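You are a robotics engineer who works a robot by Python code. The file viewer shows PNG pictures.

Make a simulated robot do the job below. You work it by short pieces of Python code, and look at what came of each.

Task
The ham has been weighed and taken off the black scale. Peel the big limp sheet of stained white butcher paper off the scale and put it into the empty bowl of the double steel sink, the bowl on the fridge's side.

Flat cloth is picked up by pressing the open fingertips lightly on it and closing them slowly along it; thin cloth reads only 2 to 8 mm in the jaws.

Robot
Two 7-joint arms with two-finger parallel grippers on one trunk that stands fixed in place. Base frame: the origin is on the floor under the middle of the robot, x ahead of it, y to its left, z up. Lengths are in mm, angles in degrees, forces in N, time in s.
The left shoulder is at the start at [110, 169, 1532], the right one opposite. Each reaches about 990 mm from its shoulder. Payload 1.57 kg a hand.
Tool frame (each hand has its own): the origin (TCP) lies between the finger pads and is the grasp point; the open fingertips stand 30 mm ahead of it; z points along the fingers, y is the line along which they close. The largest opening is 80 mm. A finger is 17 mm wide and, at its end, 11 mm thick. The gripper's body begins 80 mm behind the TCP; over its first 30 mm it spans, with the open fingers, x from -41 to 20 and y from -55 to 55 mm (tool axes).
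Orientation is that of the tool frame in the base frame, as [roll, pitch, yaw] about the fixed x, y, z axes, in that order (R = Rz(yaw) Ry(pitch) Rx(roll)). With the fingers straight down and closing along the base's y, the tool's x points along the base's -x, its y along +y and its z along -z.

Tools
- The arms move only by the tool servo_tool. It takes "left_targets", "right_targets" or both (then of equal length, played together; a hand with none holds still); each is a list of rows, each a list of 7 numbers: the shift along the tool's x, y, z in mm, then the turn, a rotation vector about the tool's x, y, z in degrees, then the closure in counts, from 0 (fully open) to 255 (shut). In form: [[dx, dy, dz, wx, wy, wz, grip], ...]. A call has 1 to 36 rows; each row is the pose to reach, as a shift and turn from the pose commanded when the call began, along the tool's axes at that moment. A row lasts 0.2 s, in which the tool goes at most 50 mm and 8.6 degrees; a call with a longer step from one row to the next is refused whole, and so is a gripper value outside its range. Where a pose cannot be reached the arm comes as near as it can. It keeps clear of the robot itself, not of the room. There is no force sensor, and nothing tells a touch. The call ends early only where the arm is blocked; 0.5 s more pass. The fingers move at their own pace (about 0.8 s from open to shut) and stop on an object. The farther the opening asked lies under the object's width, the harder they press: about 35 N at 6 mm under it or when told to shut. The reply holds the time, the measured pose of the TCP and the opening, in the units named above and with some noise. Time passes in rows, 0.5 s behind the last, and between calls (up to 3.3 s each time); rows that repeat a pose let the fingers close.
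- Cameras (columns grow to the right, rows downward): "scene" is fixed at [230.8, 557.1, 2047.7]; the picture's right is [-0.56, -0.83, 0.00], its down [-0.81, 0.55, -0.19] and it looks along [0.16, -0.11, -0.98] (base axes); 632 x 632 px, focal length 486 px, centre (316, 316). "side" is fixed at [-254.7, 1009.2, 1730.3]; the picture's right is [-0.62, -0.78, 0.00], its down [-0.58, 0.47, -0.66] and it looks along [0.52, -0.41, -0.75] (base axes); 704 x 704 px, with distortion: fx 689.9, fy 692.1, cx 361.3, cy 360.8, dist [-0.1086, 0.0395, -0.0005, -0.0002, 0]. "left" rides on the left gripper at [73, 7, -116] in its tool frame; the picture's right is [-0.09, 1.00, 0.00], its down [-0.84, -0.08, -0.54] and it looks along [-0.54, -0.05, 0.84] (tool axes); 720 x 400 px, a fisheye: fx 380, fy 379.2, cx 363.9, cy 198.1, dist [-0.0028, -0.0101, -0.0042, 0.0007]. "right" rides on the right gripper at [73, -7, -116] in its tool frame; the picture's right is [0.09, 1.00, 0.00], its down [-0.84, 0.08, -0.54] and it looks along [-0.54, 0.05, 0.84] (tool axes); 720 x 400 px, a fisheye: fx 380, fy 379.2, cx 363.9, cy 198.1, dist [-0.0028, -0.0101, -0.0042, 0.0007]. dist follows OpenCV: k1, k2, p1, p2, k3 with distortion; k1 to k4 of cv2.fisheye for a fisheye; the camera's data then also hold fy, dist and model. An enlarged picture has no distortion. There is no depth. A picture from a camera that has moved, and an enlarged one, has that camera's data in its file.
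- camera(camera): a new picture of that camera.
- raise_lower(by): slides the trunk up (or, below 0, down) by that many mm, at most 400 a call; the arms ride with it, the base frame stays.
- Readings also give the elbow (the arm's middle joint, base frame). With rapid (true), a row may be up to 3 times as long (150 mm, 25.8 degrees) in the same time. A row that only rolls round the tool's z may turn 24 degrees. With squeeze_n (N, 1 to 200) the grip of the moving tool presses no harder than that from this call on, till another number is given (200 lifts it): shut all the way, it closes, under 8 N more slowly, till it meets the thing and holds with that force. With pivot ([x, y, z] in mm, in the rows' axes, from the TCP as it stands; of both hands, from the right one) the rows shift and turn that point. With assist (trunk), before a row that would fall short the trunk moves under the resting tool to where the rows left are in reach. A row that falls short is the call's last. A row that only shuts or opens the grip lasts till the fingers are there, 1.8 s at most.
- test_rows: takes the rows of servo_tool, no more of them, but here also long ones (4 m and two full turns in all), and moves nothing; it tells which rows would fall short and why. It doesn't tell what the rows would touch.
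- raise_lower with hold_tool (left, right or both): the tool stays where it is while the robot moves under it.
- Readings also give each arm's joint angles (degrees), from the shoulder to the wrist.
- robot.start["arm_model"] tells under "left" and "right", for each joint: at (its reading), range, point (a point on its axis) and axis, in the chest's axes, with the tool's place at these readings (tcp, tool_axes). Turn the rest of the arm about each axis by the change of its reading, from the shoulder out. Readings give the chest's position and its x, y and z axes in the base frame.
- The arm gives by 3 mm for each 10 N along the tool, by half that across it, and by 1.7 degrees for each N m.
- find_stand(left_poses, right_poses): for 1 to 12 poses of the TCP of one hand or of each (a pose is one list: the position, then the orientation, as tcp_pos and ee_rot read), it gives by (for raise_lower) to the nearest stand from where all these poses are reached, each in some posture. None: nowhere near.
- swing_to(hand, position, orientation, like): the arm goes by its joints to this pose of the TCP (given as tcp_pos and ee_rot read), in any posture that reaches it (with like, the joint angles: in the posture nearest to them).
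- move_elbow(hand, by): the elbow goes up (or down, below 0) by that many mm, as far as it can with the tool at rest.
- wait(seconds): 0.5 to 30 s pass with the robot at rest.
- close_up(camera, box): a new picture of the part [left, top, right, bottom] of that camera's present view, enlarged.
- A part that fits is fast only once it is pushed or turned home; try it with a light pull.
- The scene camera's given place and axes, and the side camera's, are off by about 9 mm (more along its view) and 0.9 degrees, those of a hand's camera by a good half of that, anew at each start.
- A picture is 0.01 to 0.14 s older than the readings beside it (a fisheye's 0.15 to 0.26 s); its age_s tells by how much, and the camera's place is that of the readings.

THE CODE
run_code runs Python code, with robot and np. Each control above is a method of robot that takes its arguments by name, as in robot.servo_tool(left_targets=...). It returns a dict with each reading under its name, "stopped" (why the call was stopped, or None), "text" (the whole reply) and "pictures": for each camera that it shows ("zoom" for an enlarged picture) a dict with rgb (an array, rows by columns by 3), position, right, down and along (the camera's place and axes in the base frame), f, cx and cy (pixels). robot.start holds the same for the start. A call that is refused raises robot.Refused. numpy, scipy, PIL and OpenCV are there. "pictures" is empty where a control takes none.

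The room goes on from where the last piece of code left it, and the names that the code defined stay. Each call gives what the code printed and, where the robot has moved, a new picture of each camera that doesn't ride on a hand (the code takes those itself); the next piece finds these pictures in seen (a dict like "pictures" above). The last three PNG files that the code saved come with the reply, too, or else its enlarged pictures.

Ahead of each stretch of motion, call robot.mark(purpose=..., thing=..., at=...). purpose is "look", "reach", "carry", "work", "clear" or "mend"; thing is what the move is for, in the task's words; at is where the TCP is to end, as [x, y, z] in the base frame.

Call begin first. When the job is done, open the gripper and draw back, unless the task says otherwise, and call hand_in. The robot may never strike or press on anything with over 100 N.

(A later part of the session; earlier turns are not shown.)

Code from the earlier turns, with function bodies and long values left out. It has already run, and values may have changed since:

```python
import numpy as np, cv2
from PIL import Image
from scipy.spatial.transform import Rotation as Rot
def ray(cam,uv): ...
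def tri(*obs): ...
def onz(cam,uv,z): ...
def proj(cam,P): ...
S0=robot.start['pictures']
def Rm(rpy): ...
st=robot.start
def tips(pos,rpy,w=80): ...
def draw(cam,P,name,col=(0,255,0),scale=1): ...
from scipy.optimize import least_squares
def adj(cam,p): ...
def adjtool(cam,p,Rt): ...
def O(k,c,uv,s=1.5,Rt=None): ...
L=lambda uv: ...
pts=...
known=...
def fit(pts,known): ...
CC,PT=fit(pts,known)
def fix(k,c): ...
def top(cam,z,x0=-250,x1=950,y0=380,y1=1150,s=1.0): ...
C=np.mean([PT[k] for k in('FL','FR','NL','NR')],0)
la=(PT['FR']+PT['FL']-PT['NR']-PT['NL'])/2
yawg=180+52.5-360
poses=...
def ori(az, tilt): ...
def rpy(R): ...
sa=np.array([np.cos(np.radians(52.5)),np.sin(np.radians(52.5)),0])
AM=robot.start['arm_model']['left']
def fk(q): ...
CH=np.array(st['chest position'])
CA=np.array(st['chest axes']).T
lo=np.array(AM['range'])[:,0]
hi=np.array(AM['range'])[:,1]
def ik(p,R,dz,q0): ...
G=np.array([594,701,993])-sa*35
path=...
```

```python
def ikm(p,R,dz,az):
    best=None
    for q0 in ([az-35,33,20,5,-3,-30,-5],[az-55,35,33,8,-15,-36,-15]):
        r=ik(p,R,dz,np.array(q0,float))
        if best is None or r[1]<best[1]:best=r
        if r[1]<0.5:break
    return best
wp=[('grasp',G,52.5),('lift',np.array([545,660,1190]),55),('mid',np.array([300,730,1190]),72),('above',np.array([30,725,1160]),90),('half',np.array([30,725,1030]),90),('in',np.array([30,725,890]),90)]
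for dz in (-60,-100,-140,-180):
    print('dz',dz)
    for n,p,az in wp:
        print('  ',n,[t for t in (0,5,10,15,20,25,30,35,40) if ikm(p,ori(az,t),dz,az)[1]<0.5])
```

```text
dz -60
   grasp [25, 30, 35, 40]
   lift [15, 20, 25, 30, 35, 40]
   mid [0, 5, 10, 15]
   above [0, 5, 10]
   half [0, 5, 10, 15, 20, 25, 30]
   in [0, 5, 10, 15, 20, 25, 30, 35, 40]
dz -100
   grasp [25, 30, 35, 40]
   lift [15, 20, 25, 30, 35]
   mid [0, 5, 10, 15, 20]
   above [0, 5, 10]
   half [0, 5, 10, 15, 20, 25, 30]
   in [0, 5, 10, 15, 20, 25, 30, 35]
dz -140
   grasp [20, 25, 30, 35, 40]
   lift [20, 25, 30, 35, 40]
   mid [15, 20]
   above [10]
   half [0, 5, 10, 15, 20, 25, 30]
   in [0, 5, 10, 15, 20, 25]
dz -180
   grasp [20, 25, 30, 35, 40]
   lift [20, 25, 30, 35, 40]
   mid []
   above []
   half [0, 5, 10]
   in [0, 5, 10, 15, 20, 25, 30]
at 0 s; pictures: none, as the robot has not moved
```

```python
from scipy.spatial.transform import Slerp
from scipy.interpolate import CubicSpline
def pose(r): return np.array(r['left_tcp_pos'],float),Rm(r['left_ee_rot'])
def mkrows(p0,R0,Ps,Rs,grips):
    rows=[]
    for p,R,g in zip(Ps,Rs,grips):
        rows.append((R0.T@(p-p0)).round(2).tolist()+np.degrees(Rot.from_matrix(R0.T@R).as_rotvec()).round(2).tolist()+[int(g)])
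    return rows
def smooth(p0,R0,wps,n,grip,ease=True):
    P=np.array([p0]+[w[0] for w in wps],float);RR=Rot.from_matrix([R0]+[w[1] for w in wps])
    d=np.r_[0,np.cumsum(np.linalg.norm(np.diff(P,axis=0),axis=1)+1e-6)];d/=d[-1]
    cs=CubicSpline(d,P,bc_type='natural');sl=Slerp(d,RR)
    s=np.arange(1,n+1)/n
    if ease: s=0.35*s+0.65*(0.5-0.5*np.cos(np.pi*s))
    s=np.clip(s,0,1)
    return cs(s),sl(s).as_matrix(),[grip]*n
H=G+[0,0,60];RG=ori(52.5,25)
robot.mark(purpose='reach',thing='butcher paper',at=G.round().tolist())
r=robot.raise_lower(by=-110);print(r['text'])
p0,R0=pose(r)
Ps,Rs,gs=smooth(p0,R0,[((p0+H)/2+[0,0,8],Slerp([0,1],Rot.from_matrix([R0,RG]))(0.5).as_matrix()),(H,RG)],12,0)
rows=mkrows(p0,R0,Ps,Rs,gs)
t=robot.test_rows(left_targets=rows);print(t['text'])
```

```text
clock: 2.0
left_tcp_pos: [391.7, 597.7, 1153.8]
left_ee_rot: [-179.6, -0.5, -180.0]
left_gripper_width: 80.0
left_joint angles: [-2.7, 37.5, 36.3, 5.7, -24.8, -39.3, -80.6]
left_elbow: [353.4, 407.7, 1373.5]
right_tcp_pos: [631.1, 19.3, 1147.7]
right_ee_rot: [-179.9, -0.1, 179.9]
right_gripper_width: 79.9
right_joint angles: [25.8, 37.5, -28.7, 3.0, 20.4, -37.7, 37.7]
right_elbow: [470.8, -100.7, 1381.9]
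trunk travel left (down, up): [-736.0, 154.0]
chest position: [2.7, 0.8, 1336.3]
chest axes: [[1.0, 0.0, -0.0028], [0.0, 1.0, -0.001], [0.0028, 0.001, 1.0]]
every row is in reach
at 2 s; pictures: scene, side
```

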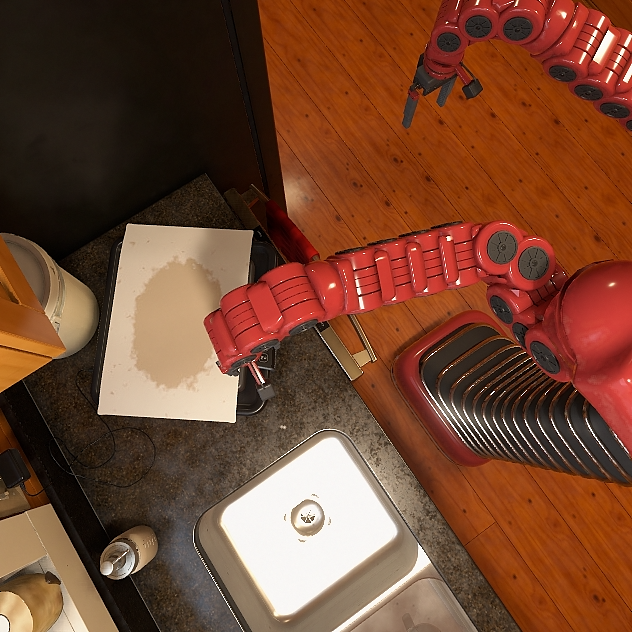

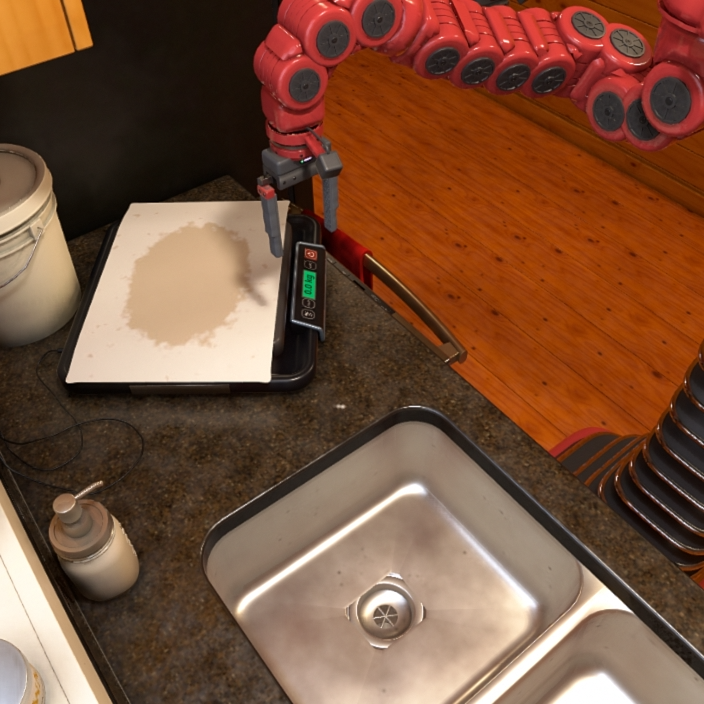

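```python
rc=robot.camera(camera='left');l1=rc['pictures']['left'];pL1,RL1=p0.copy(),R0.copy()
z8=robot.close_up(camera='side',box=[240,160,360,280])['pictures']['zoom']
r=robot.servo_tool(left_targets=rows);print(r['text'])
pc,Rc=H.copy(),RG.copy()
pL2,RL2=pose(r)
l2=robot.camera(camera='left')['pictures']['left']
Image.fromarray(cv2.resize(l1['rgb'],None,fx=2,fy=2,interpolation=cv2.INTER_CUBIC)).save('l1.png')
Image.fromarray(cv2.resize(l2['rgb'],None,fx=2,fy=2,interpolation=cv2.INTER_CUBIC)).save('l2.png')
z9=robot.close_up(camera='side',box=[130,170,290,330])['pictures']['zoom']
draw(fix('side',z9),tips(r['left_tcp_pos'],r['left_ee_rot']),'z9.png')
print(H,rpy(RG))
```

```text
clock: 6.0
left_tcp_pos: [571.6, 671.4, 1054.1]
left_ee_rot: [-180.0, 25.2, -127.7]
left_gripper_width: 80.0
left_joint angles: [5.4, 31.8, 27.8, 1.4, -0.4, -24.6, -9.4]
left_elbow: [407.4, 414.5, 1289.5]
right_tcp_pos: [632.6, 17.6, 1147.8]
right_ee_rot: [-179.9, -0.1, 179.9]
right_gripper_width: 79.9
right_joint angles: [25.5, 37.7, -28.3, 3.0, 20.9, -37.9, 37.7]
right_elbow: [471.0, -99.5, 1381.1]
left joints allow a turn about the tool's z of: [170.0, -180.0]
trunk travel left (down, up): [-736.0, 154.0]
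chest position: [3.5, 1.2, 1329.9]
chest axes: [[1.0, 0.0, -0.0032], [0.0, 1.0, -0.0011], [0.0032, 0.0011, 1.0]]
[ 572.69334998  673.23263309 1053.        ] [-180.0, 25.0, -127.5]
at 6 s; pictures: scene, side, l1.png, l2.png, z9.png
```

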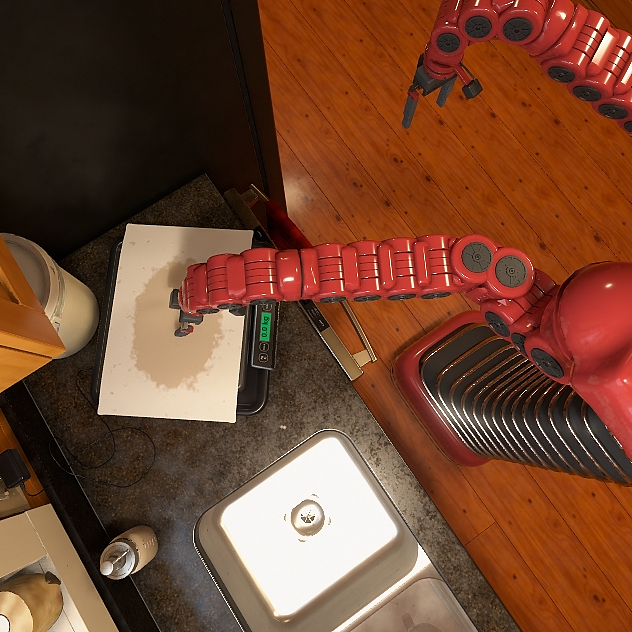

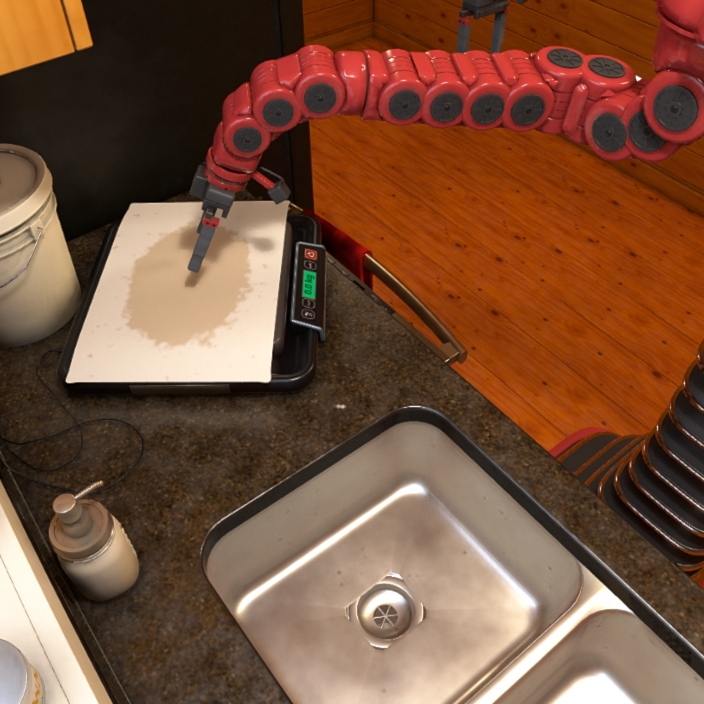

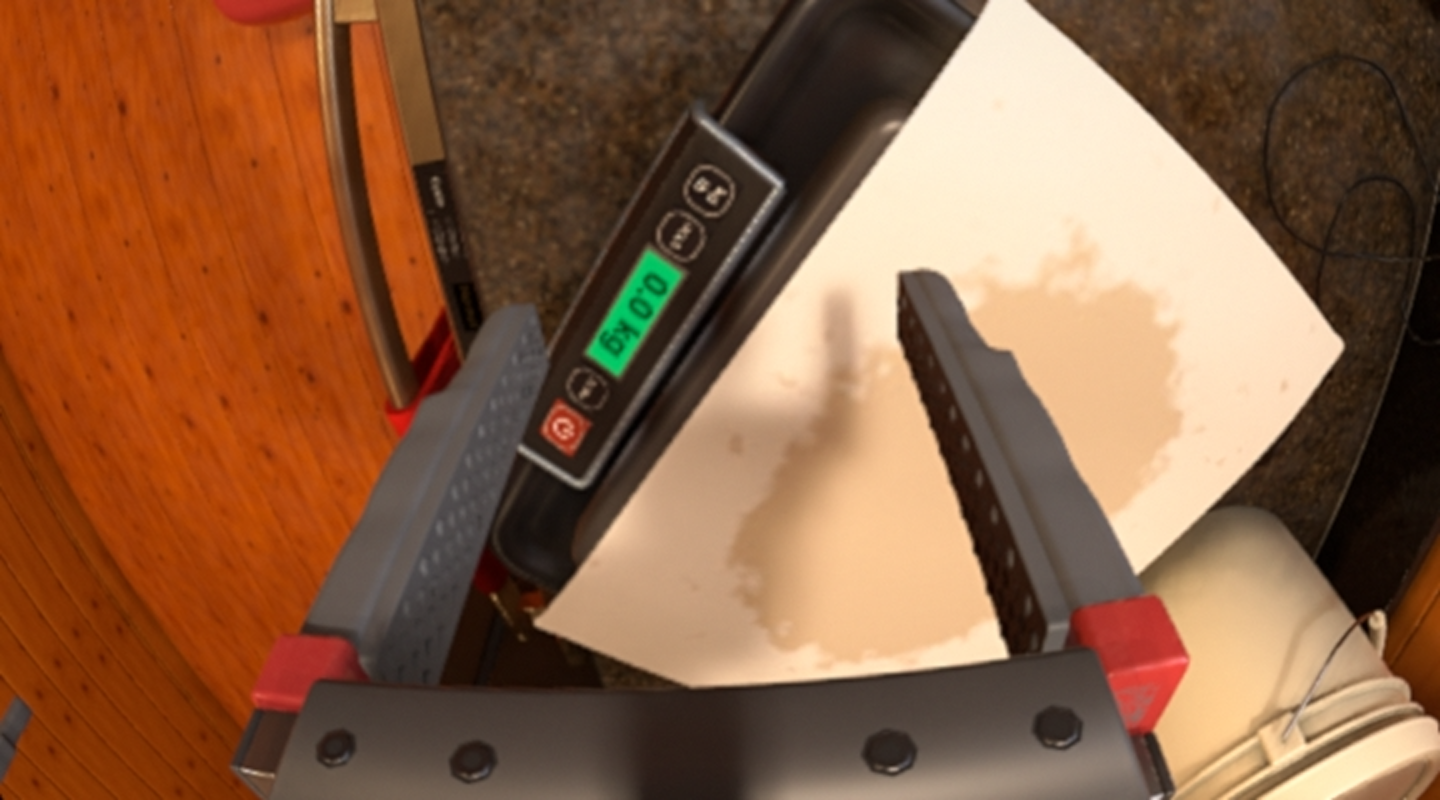

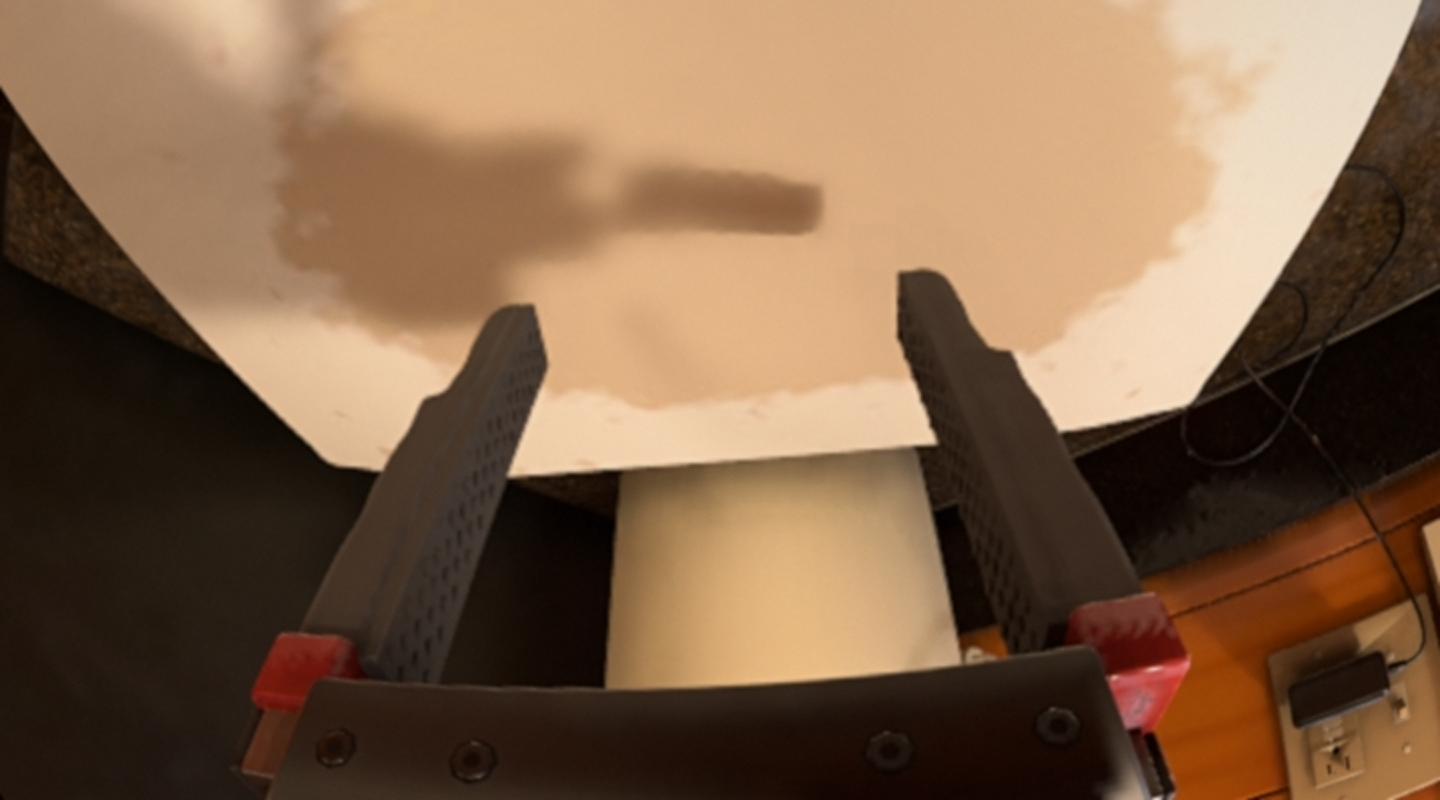

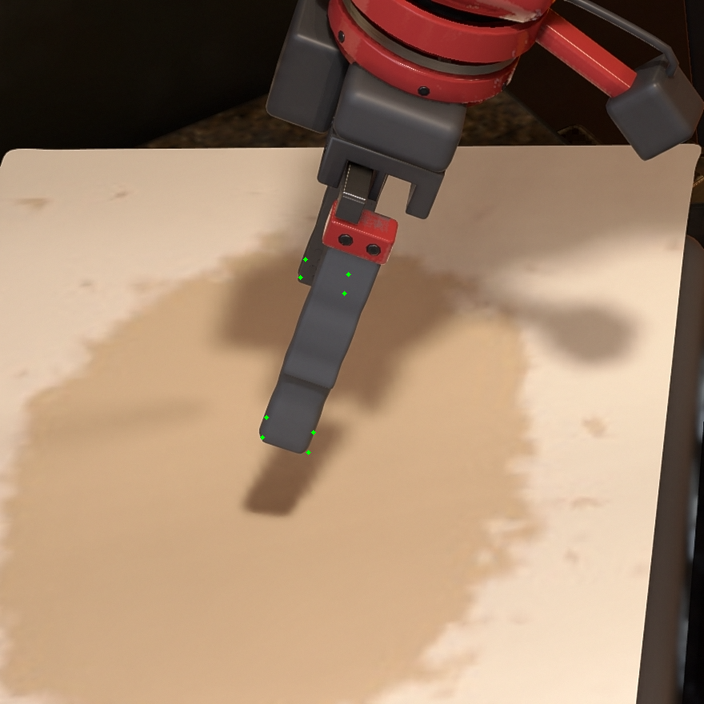

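```python
L1=lambda uv:O('left',l1,np.array(uv)/2-0.25,1.0,RL1)
L2=lambda uv:O('left',l2,np.array(uv)/2-0.25,1.0,RL2)
pts['FL'].append(L2((326,462)));pts['NL']+= [L2((1196,403)),L1((1344,345))];pts['FR'].append(L1((534,624)))
pts['hold'].append(L1((681,236)));pts['kg'].append(L1((709,191)));pts['pow'].append(L1((565,429)))
pts['s1'].append(L2((342,415)));pts['s2'].append(L2((1133,396)));pts['s4'].append(L1((998,104)));pts['s3'].append(L1((1218,209)))
pts['sh1']=[O('side',z9,(245,509),3),L2((820,232))]
pts['sh2']=[O('side',z9,(289,514),3),L2((821,187))]
pts['s5']=[O('side',z9,(595,427),3),L1((737,444))]
pts['s6']=[O('side',z9,(482,215),3),L2((170,156))]
known2=known+[(pL2+RL2@[8.5,45,30],O('side',z9,(307,455),3)),(pL2+RL2@[-8.5,45,30],O('side',z9,(260,440),3))]
CC,PT=fit(pts,known2)
print('tips low z',tips(r['left_tcp_pos'],r['left_ee_rot'])[:,2])
```

```text
cams [[ 4.    3.53 -0.73 -0.33 -0.68 -0.01]
 [ 3.75 -3.9   0.79 -0.05  0.47  0.51]
 [ 4.86  4.55 -1.39  0.22 -0.28  0.34]] rms 2.55
FL [862.4 682.6 957.3] [3.2 1.6 2.5]
FR [676.9 443.7 959.3] [3.2 1.9 3.9]
NL [506.3 952.9 965.8] [1.9 1.9 2.2]
NR [324.3 714.8 964.4] [2.2 1.5 3.6]
hold [429.7 573.7 957. ] [1.9 1.  3.1]
kg [410.6 588.6 956.8] [1.7 1.  2.9]
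pow [527.1 500.4 956.9] [4.6 2.6 5.5]
s1 [849.7 682.1 934. ] [4.  1.6 3. ]
s2 [529.2 903.1 971.7] [1.3 1.7 1.5]
s3 [422.5 830.2 966.4] [1.6 1.4 2.4]
s4 [376.  729.9 961.9] [1.6 1.9 3.6]
speck [259.8 638.2 913.2] [1.9 1.6 3.6]
drain [ 35.2 724.8 681.5] [2.6 2.2 7.7]
handle [269.5 363.8 831.5] [ 4.7  5.5 11.8]
sh1 [571.4 719.5 976. ] [0.9 1.2 1.5]
sh2 [561.2 707.1 974.2] [0.9 1.2 1.6]
s5 [530.1 589.7 975.4] [3.6 1.4 4.2]
s6 [668.4 556.5 979. ] [5.5 1.5 4.6]
tips low z [1030.5743124  1030.5743124  1023.33606445 1023.33606445 1030.5743124
 1030.5743124  1023.33606445 1023.33606445]
at 6 s; pictures: none, as the robot has not moved
```

```python
rc=robot.camera(camera='left');l2=rc['pictures']['left'];print(rc['text'],l2['position'])
def hp(im):
    g=cv2.cvtColor(im,cv2.COLOR_RGB2HSV)[...,1].astype(np.float32);return g
def rect(cam,z,a0=-230,a1=230,b0=-160,b1=160,s=2):
    lax=np.array([sa[1],-sa[0],0])
    A,B=np.meshgrid(np.arange(a0,a1,1/s),np.arange(b1,b0,-1/s))
    P=np.array([593,699,z])+A[...,None]*lax+B[...,None]*sa
    uv=proj(cam,P.reshape(-1,3)).astype(np.float32).reshape(A.shape+(2,))
    return cv2.remap(cam['rgb'],uv[...,0],uv[...,1],cv2.INTER_CUBIC)
pts['s1']=pts['s1'][:2]
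CC,PT=fit(pts,known2)
z10=robot.close_up(camera='side',box=[50,180,310,440])['pictures']['zoom']
z11=robot.close_up(camera='scene',box=[80,210,300,430])['pictures']['zoom']
ims=[rect(fix('side',z10),974),rect(adjtool(l2,CC[2],RL2),974),rect(adjtool(l1,CC[2],RL1),974),rect(fix('scene',z11),974)]
Image.fromarray(np.vstack([np.hstack(ims[:2]),np.hstack(ims[2:])])).save('rect.png')
```

```text
taken [ 495.6  584.1 1128.5]
cams [[ 4.28  2.73 -0.04 -0.29 -0.62  0.05]
 [ 1.24 -2.38  1.05 -0.13  0.42  0.52]
 [ 4.56  4.74 -1.83  0.26 -0.12  0.39]] rms 1.85
FL [862.8 682.4 956.5] [3.5 1.6 2.6]
FR [675.7 443.8 959.8] [3.2 1.9 4.2]
NL [506.1 953.4 965.1] [1.9 1.9 2.1]
NR [323.4 714.9 964.4] [2.2 1.5 3.6]
hold [428.9 573.7 957.4] [1.8 1.  3. ]
kg [409.8 588.5 957.1] [1.6 0.9 2.8]
pow [525.9 500.5 957.9] [4.4 2.5 5.3]
s1 [806.2 695.7 967.9] [3.2 1.6 3.3]
s2 [529.3 903.6 971.1] [1.3 1.7 1.5]
s3 [422.1 830.5 965.9] [1.6 1.4 2.2]
s4 [375.7 729.8 961.4] [1.6 1.9 3.5]
speck [258.9 638.2 913.2] [1.9 1.6 3.5]
drain [ 33.8 724.8 681.7] [2.6 2.2 7.6]
handle [268.7 363.7 832.1] [ 4.6  5.4 11.8]
sh1 [571.5 719.5 975.7] [0.9 1.2 1.5]
sh2 [561.2 707.1 973.9] [0.9 1.1 1.6]
s5 [529.5 589.6 975.6] [3.9 1.4 4.4]
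s6 [669.2 555.9 978.3] [5.6 1.6 4.7]
at 6 s; pictures: rect.png
```

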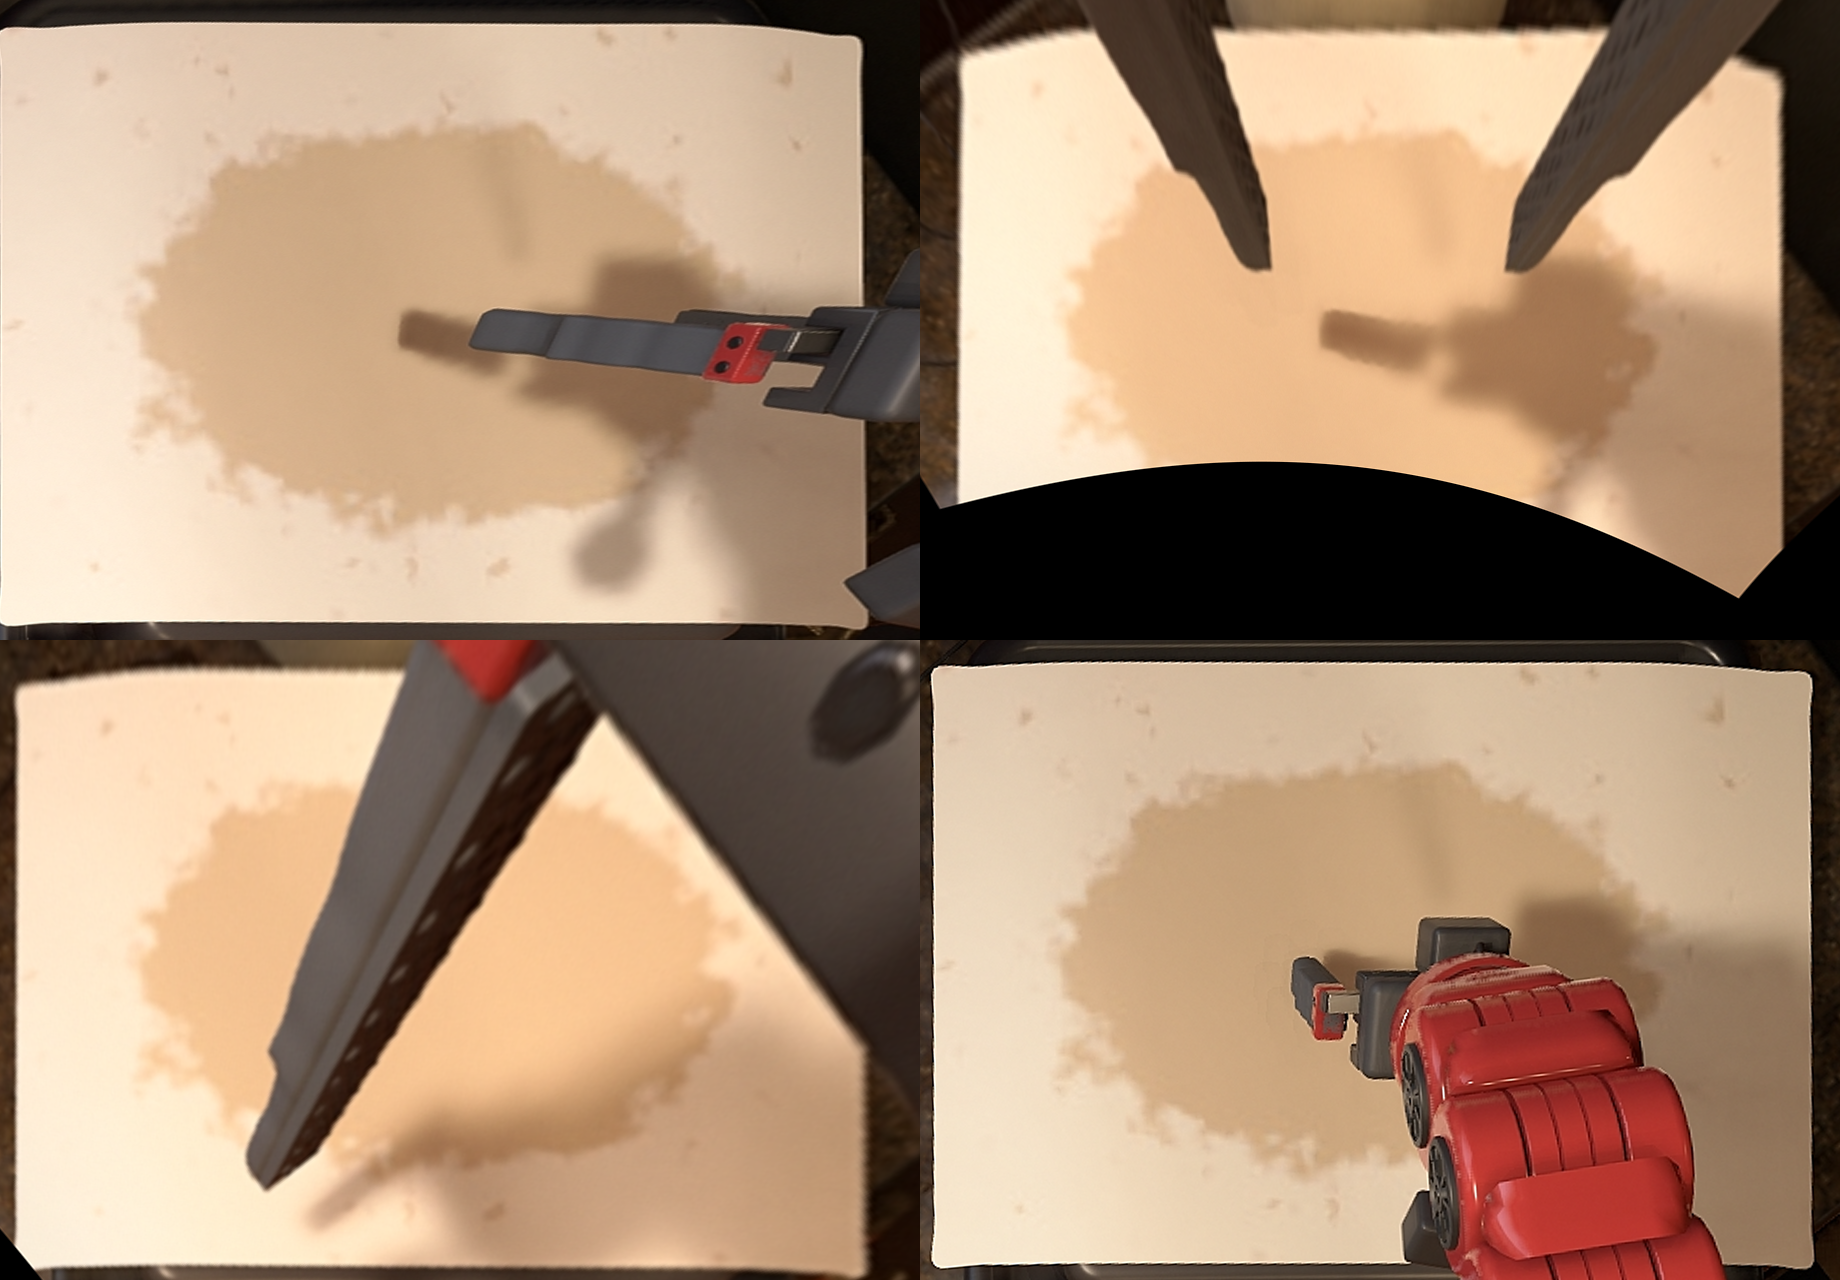

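```python
robot.mark(purpose='reach',thing='butcher paper',at=[572,672,1002])
dzs=[8,20,32,41,46.5,49.5,51,52]
Ps=[pc-[0,0,d] for d in dzs]
rows=mkrows(pc,Rc,Ps,[Rc]*len(Ps),[0]*len(Ps))
r=robot.servo_tool(left_targets=rows);print(r['text'])
pc=Ps[-1].copy();print('cmd',pc)
l3=robot.camera(camera='left')['pictures']['left']
Image.fromarray(cv2.resize(l3['rgb'],None,fx=2,fy=2,interpolation=cv2.INTER_CUBIC)).save('l3.png')
z12=robot.close_up(camera='side',box=[160,200,330,370])['pictures']['zoom'];Image.fromarray(z12['rgb']).save('z12.png')
```

```text
clock: 7.7
left_tcp_pos: [570.1, 671.5, 1006.7]
left_ee_rot: [-179.9, 25.6, -127.6]
left_gripper_width: 79.8
left_joint angles: [6.4, 31.1, 27.3, -0.7, 1.5, -21.3, -9.7]
left_elbow: [405.4, 418.3, 1264.5]
right_tcp_pos: [630.4, 18.4, 1148.2]
right_ee_rot: [180.0, -0.1, 179.9]
right_gripper_width: 79.9
right_joint angles: [25.4, 37.7, -28.3, 3.0, 20.9, -37.9, 37.6]
right_elbow: [472.8, -100.0, 1377.5]
left joints allow a turn about the tool's z of: [170.0, -180.0]
trunk travel left (down, up): [-730.0, 160.0]
chest position: [3.4, 0.7, 1330.5]
chest axes: [[1.0, 0.0, -0.0025], [0.0, 1.0, -0.0003], [0.0025, 0.0003, 1.0]]
cmd [ 572.69334998  673.23263309 1001.        ]
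at 8 s; pictures: scene, side, l3.png, z12.png
```

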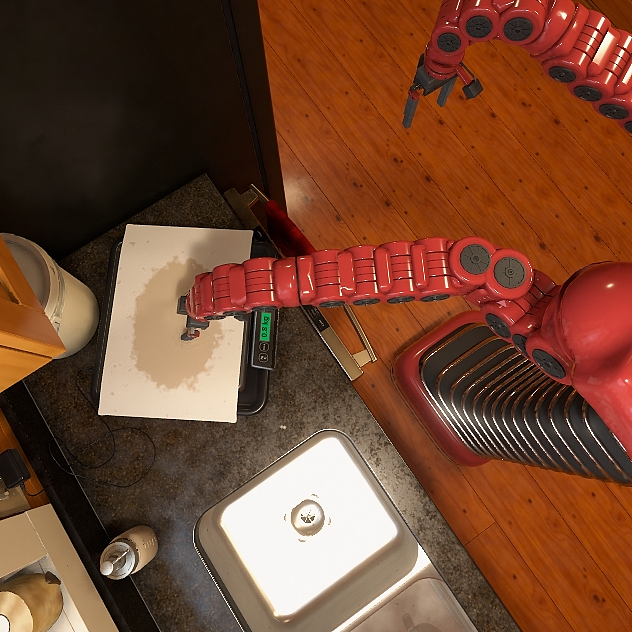

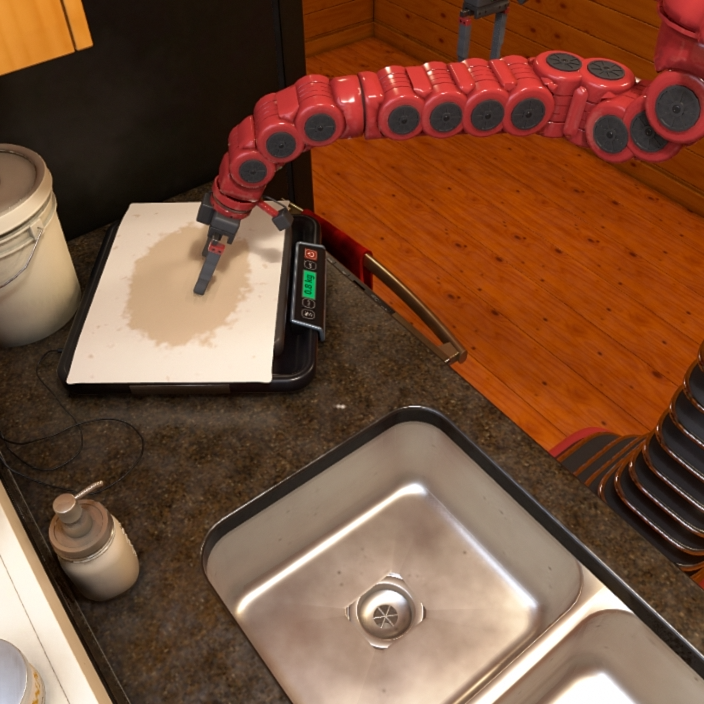

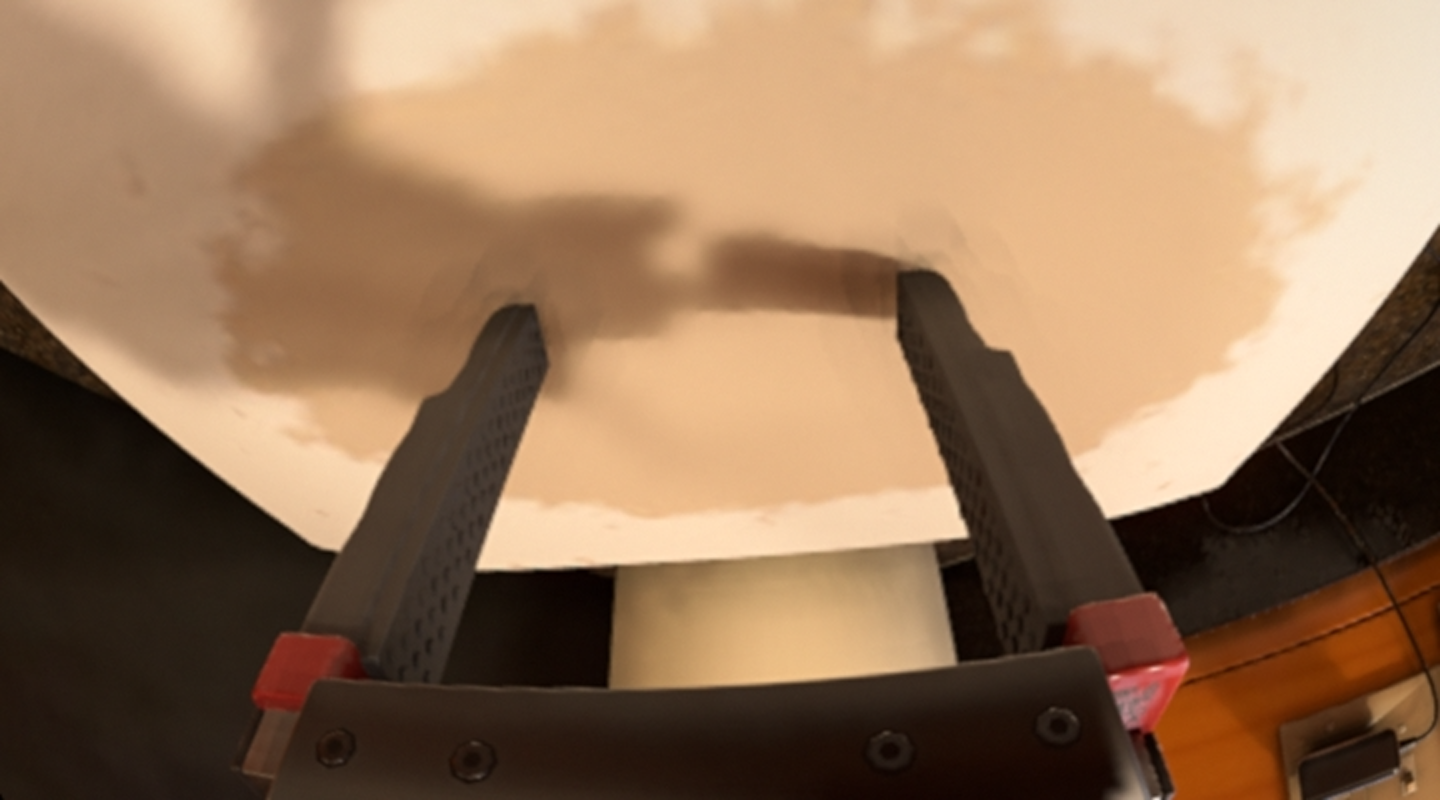

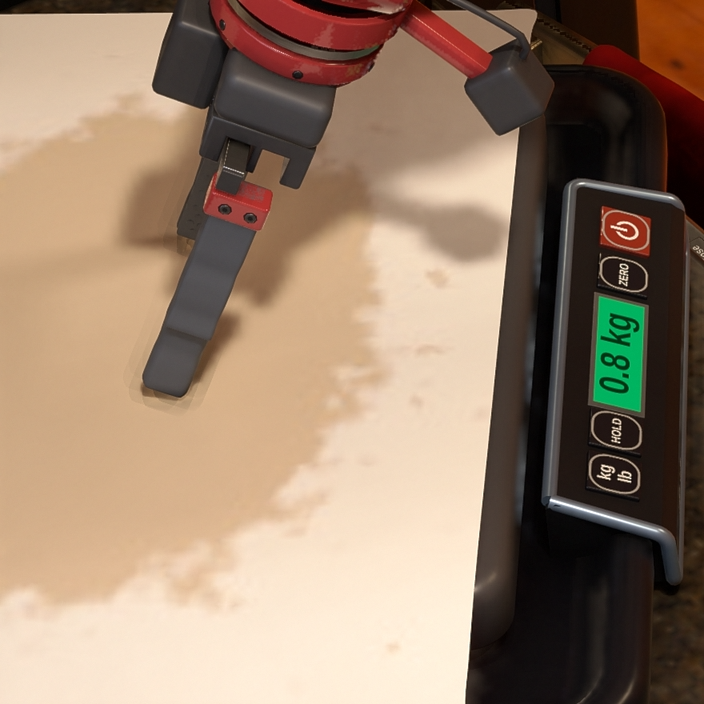

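```python
robot.mark(purpose='work',thing='butcher paper',at=[571,672,1006])
gs=np.linspace(0,255,13)[1:].round().astype(int).tolist()+[255]
rows=[[0,0,0,0,0,0,g] for g in gs]
r=robot.servo_tool(left_targets=rows);print(r['text'])
l4=robot.camera(camera='left')['pictures']['left']
Image.fromarray(cv2.resize(l4['rgb'],None,fx=2,fy=2,interpolation=cv2.INTER_CUBIC)).save('l4.png')
z13=robot.close_up(camera='side',box=[60,160,340,440])['pictures']['zoom'];Image.fromarray(z13['rgb']).save('z13.png')
```

```text
clock: 13.2
left_tcp_pos: [569.3, 670.6, 1007.2]
left_ee_rot: [179.9, 25.7, -127.6]
left_gripper_width: 1.6
left_joint angles: [6.3, 31.1, 27.4, -0.7, 1.6, -21.2, -9.6]
left_elbow: [406.7, 418.4, 1265.3]
right_tcp_pos: [630.3, 18.3, 1148.3]
right_ee_rot: [180.0, -0.1, 179.9]
right_gripper_width: 79.9
right_joint angles: [25.3, 37.7, -28.2, 2.9, 20.9, -37.9, 37.6]
right_elbow: [474.4, -101.9, 1379.2]
left joints allow a turn about the tool's z of: [170.0, -180.0]
trunk travel left (down, up): [-730.0, 160.0]
chest position: [3.0, 0.6, 1330.4]
chest axes: [[1.0, 0.0001, -0.0022], [-0.0001, 1.0, -0.0001], [0.0022, 0.0001, 1.0]]
at 14 s; pictures: scene, side, l4.png, z13.png
```

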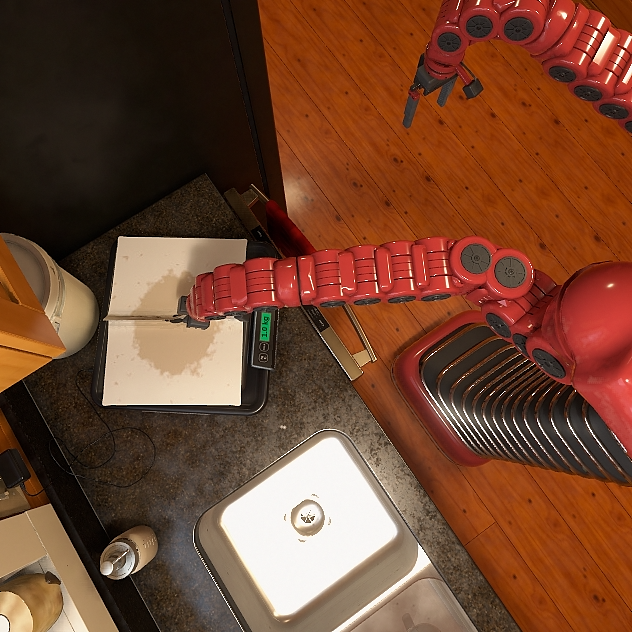

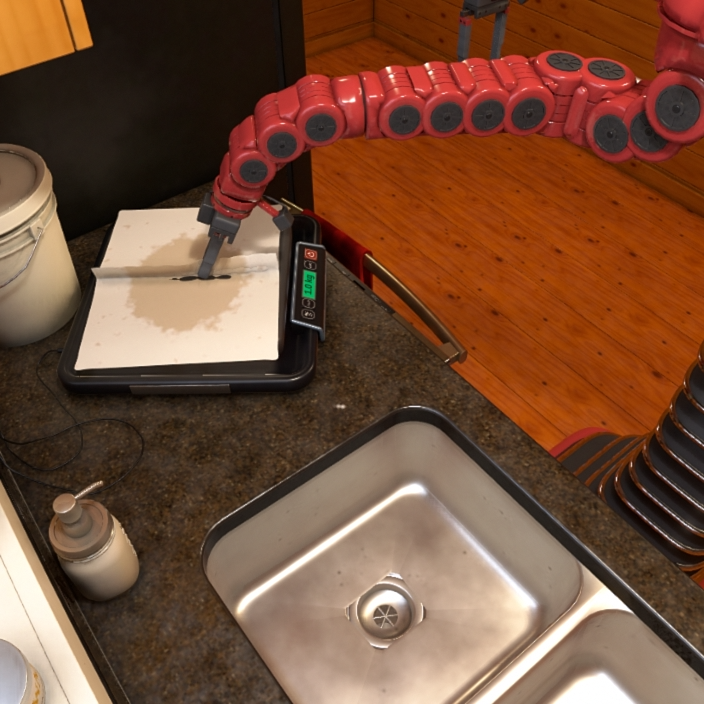

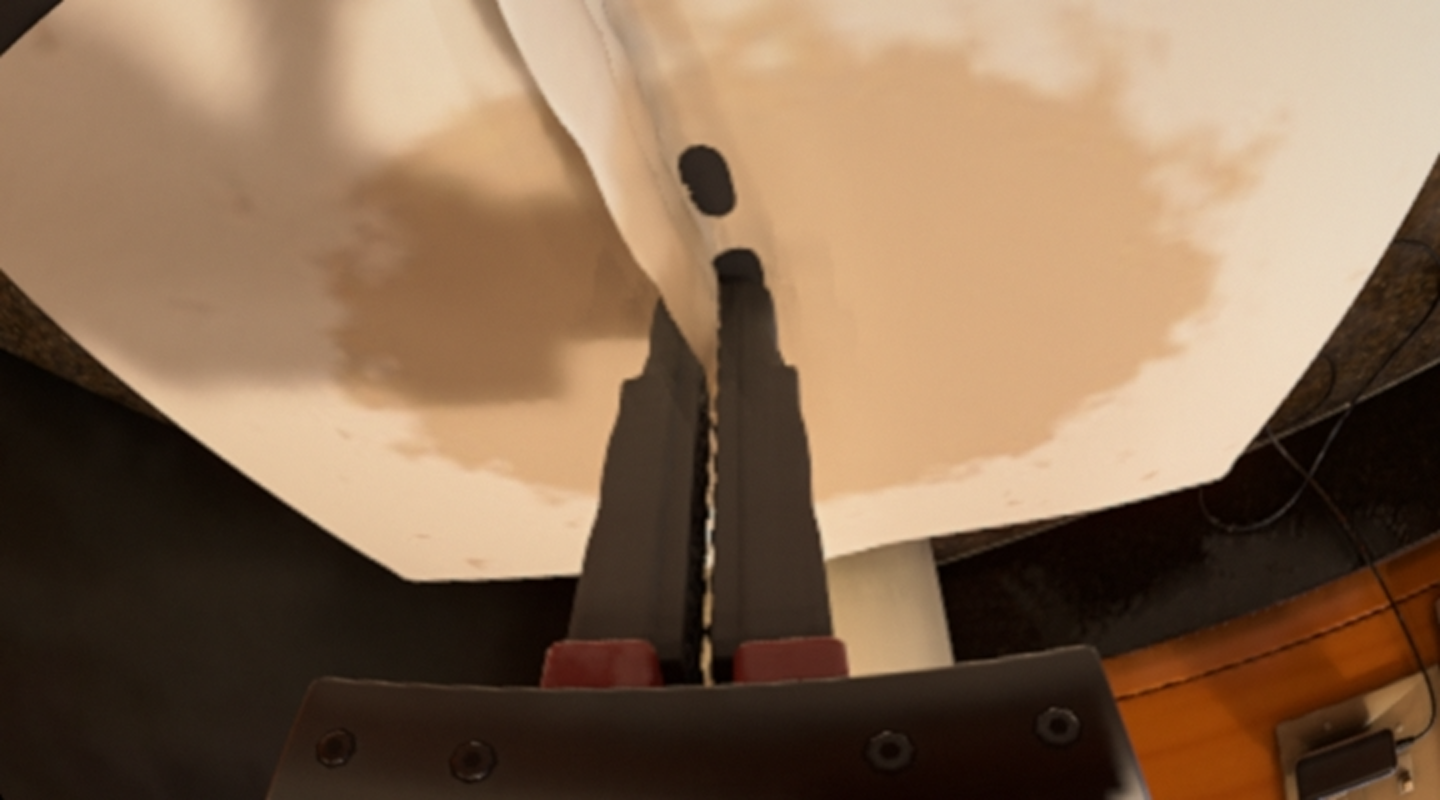

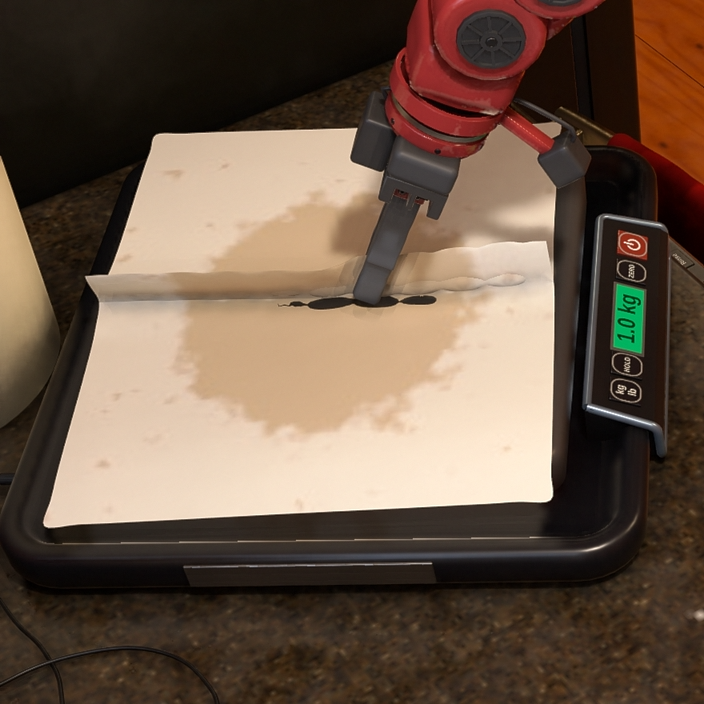

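```python
T1=np.array([545,665,1205.]);R1=ori(54,22)
Ps,Rs,gs=smooth(pc,Rc,[(pc+[-3,-1,90],ori(52.5,25)),(T1,R1)],14,255)
rows=mkrows(pc,Rc,Ps,Rs,gs)
t=robot.test_rows(left_targets=rows);print(t['text'])
if 'every row is in reach' in t['text']:
    robot.mark(purpose='carry',thing='butcher paper',at=T1.tolist())
    r=robot.servo_tool(left_targets=rows);print(r['text'])
    pc,Rc=T1.copy(),R1.copy()
    l5=robot.camera(camera='left')['pictures']['left']
    Image.fromarray(l5['rgb']).save('l5.png')
    z14=robot.close_up(camera='side',box=[10,60,370,420])['pictures']['zoom'];Image.fromarray(z14['rgb']).save('z14.png')
    z15=robot.close_up(camera='scene',box=[50,200,290,440])['pictures']['zoom'];Image.fromarray(z15['rgb']).save('z15.png')
```

```text
every row is in reach
clock: 21.0
left_tcp_pos: [543.2, 662.5, 1205.9]
left_ee_rot: [-179.8, 22.3, -126.2]
left_gripper_width: 1.4
left_joint angles: [14.6, 35.5, 21.1, 6.3, -9.5, -34.9, -8.4]
left_elbow: [399.4, 423.5, 1371.8]
right_tcp_pos: [633.2, 19.9, 1149.5]
right_ee_rot: [-179.9, -0.1, 179.9]
right_gripper_width: 79.9
right_joint angles: [24.4, 37.7, -27.5, 3.4, 20.9, -38.6, 37.6]
right_elbow: [473.5, -102.2, 1374.0]
left joints allow a turn about the tool's z of: [170.0, -180.0]
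trunk travel left (down, up): [-730.0, 160.0]
chest position: [4.5, 2.0, 1322.1]
chest axes: [[1.0, 0.0, -0.0032], [0.0, 1.0, -0.0012], [0.0032, 0.0012, 1.0]]
at 22 s; pictures: scene, side, l5.png, z14.png, z15.png
```

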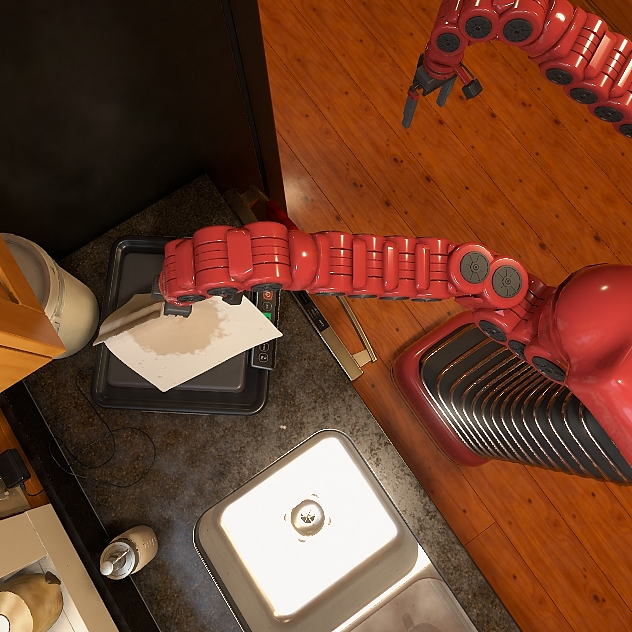

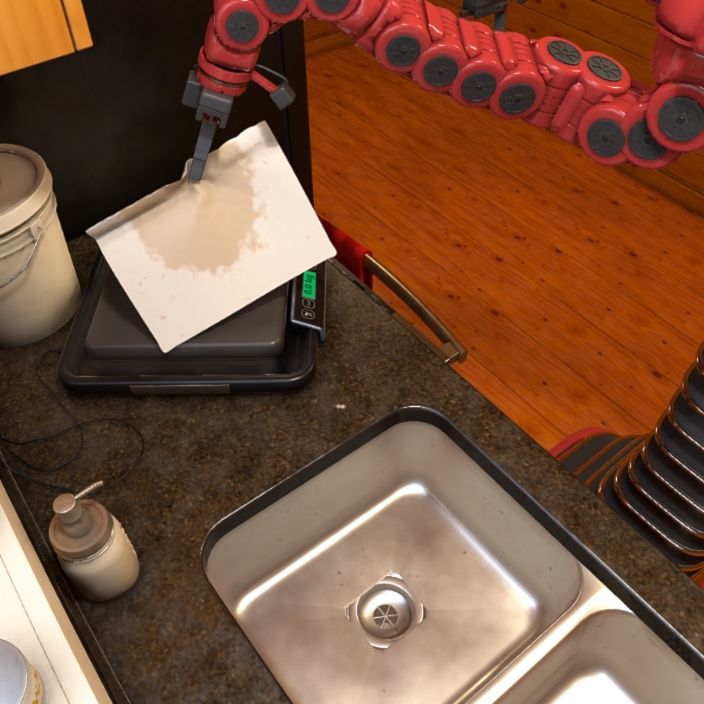

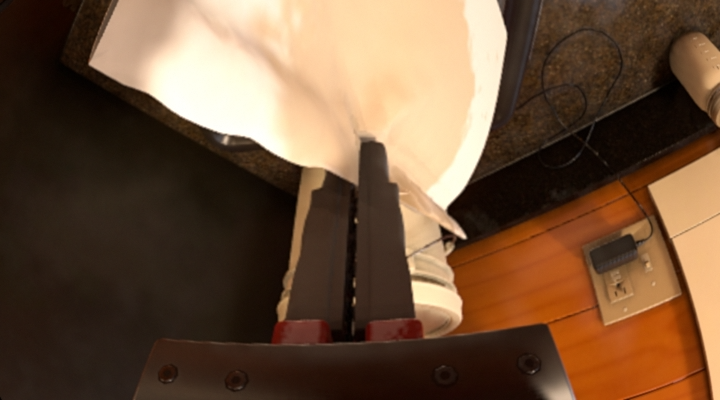

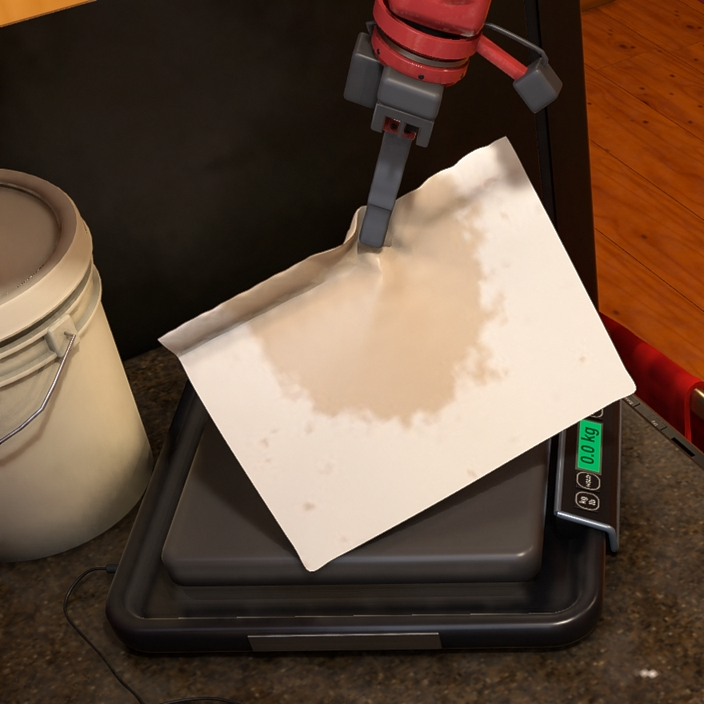

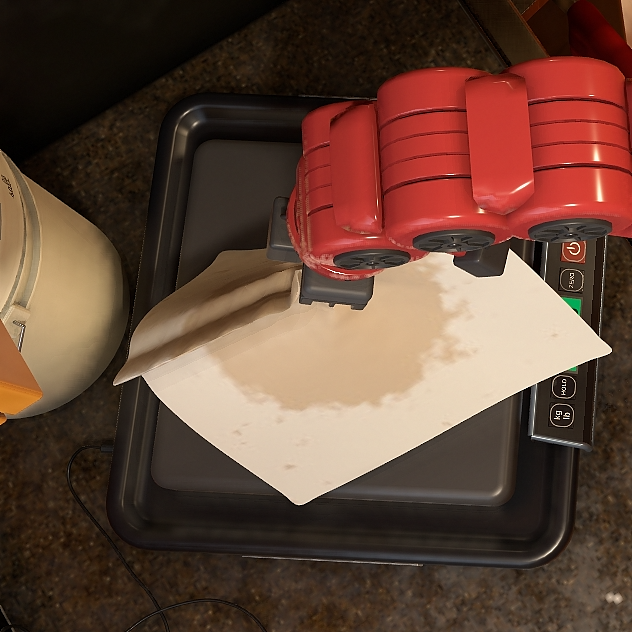

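```python
a,b=fix('side',z14),fix('scene',z15);lc=adjtool(l5,CC[2],pose(r)[1])
pT,RT=pose(r)
HP={}
for n,obs in {'ridge far':[(a,(159,340)),(b,(113,384))],'low far':[(a,(311,571)),(b,(298,504))],'low near':[(a,(636,390)),(b,(611,350))],'ridge near':[(a,(505,137)),(lc,(89,65))],'ridge far2':[(a,(159,340)),(lc,(467,238))]}.items():
    P,e=tri(*obs);HP[n]=P;print(n,P,e,'rel',(P-pT).round(),'tool',(RT.T@(P-pT)).round())
for z in (975,990,1010): print(z,onz(b,(221,251),z))
```

```text
ridge far [ 578.7  837.9 1140.8] [1.1, 1.1] rel [ 36. 175. -65.] tool [-126.   75.  122.]
low far [469.2 811.8 967.6] [1.7, 1.7] rel [ -74.  149. -238.] tool [ 19. 149. 249.]
low near [ 418.8  525.9 1040.4] [1.4, 1.4] rel [-124. -137. -166.] tool [233.  20.  83.]
ridge near [ 521.6  566.9 1235. ] [0.9, 0.9] rel [-22. -96.  29.] tool [ 72. -39. -61.]
ridge far2 [ 578.8  838.9 1141.7] [0.1, 0.1] rel [ 36. 176. -64.] tool [-127.   76.  121.]
975 [690.5 754.3 975. ]
990 [684.2 751.6 990. ]
1010 [ 675.7  748.  1010. ]
at 22 s; pictures: none, as the robot has not moved
```

```python
z16=robot.close_up(camera='side',box=[330,590,500,704])['pictures']['zoom'];Image.fromarray(z16['rgb']).save('z16.png')
for z in (720,1000,1100,1200,1300): print(z,onz(fix('side',S0['side']),(407,700),z))
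T2=np.array([38,728,1175.]);R2=ori(68,6)
Ps,Rs,gs=smooth(pc,Rc,[(np.array([420,698,1222.]),ori(58,15)),(np.array([230,724,1205.]),ori(64,8)),(T2,R2)],20,255)
rows=mkrows(pc,Rc,Ps,Rs,gs)
t=robot.test_rows(left_targets=rows);print(t['text']);print(Ps.round())
```

```text
720 [-88.4 788.4 720. ]
1000 [-134.1  848.9 1000. ]
1100 [-150.4  870.5 1100. ]
1200 [-166.7  892.1 1200. ]
1300 [-183.   913.7 1300. ]
left hand would fall short: row 9, 10, 11, 12, 13, 14, 15, 16, 17, 18, 19, 20 (row 9: joint 2, 6 at its end (1 is at the shoulder); short by 23.0 mm and 1.0 degrees; the last pose is in reach with the trunk moved by 50.0 mm; with assist the robot looks for a place from which the rows are in reach)
[[ 534.  668. 1207.]
 [ 520.  672. 1210.]
 [ 502.  677. 1213.]
 [ 480.  683. 1216.]
 [ 455.  690. 1219.]
 [ 427.  697. 1222.]
 [ 396.  703. 1222.]
 [ 363.  709. 1221.]
 [ 329.  714. 1219.]
 [ 294.  718. 1214.]
 [ 259.  722. 1209.]
 [ 224.  724. 1204.]
 [ 191.  726. 1199.]
 [ 160.  727. 1194.]
 [ 131.  728. 1190.]
 [ 105.  728. 1186.]
 [  83.  728. 1182.]
 [  64.  728. 1179.]
 [  49.  728. 1177.]
 [  38.  728. 1175.]]
at 26 s; pictures: scene, side, z16.png
```

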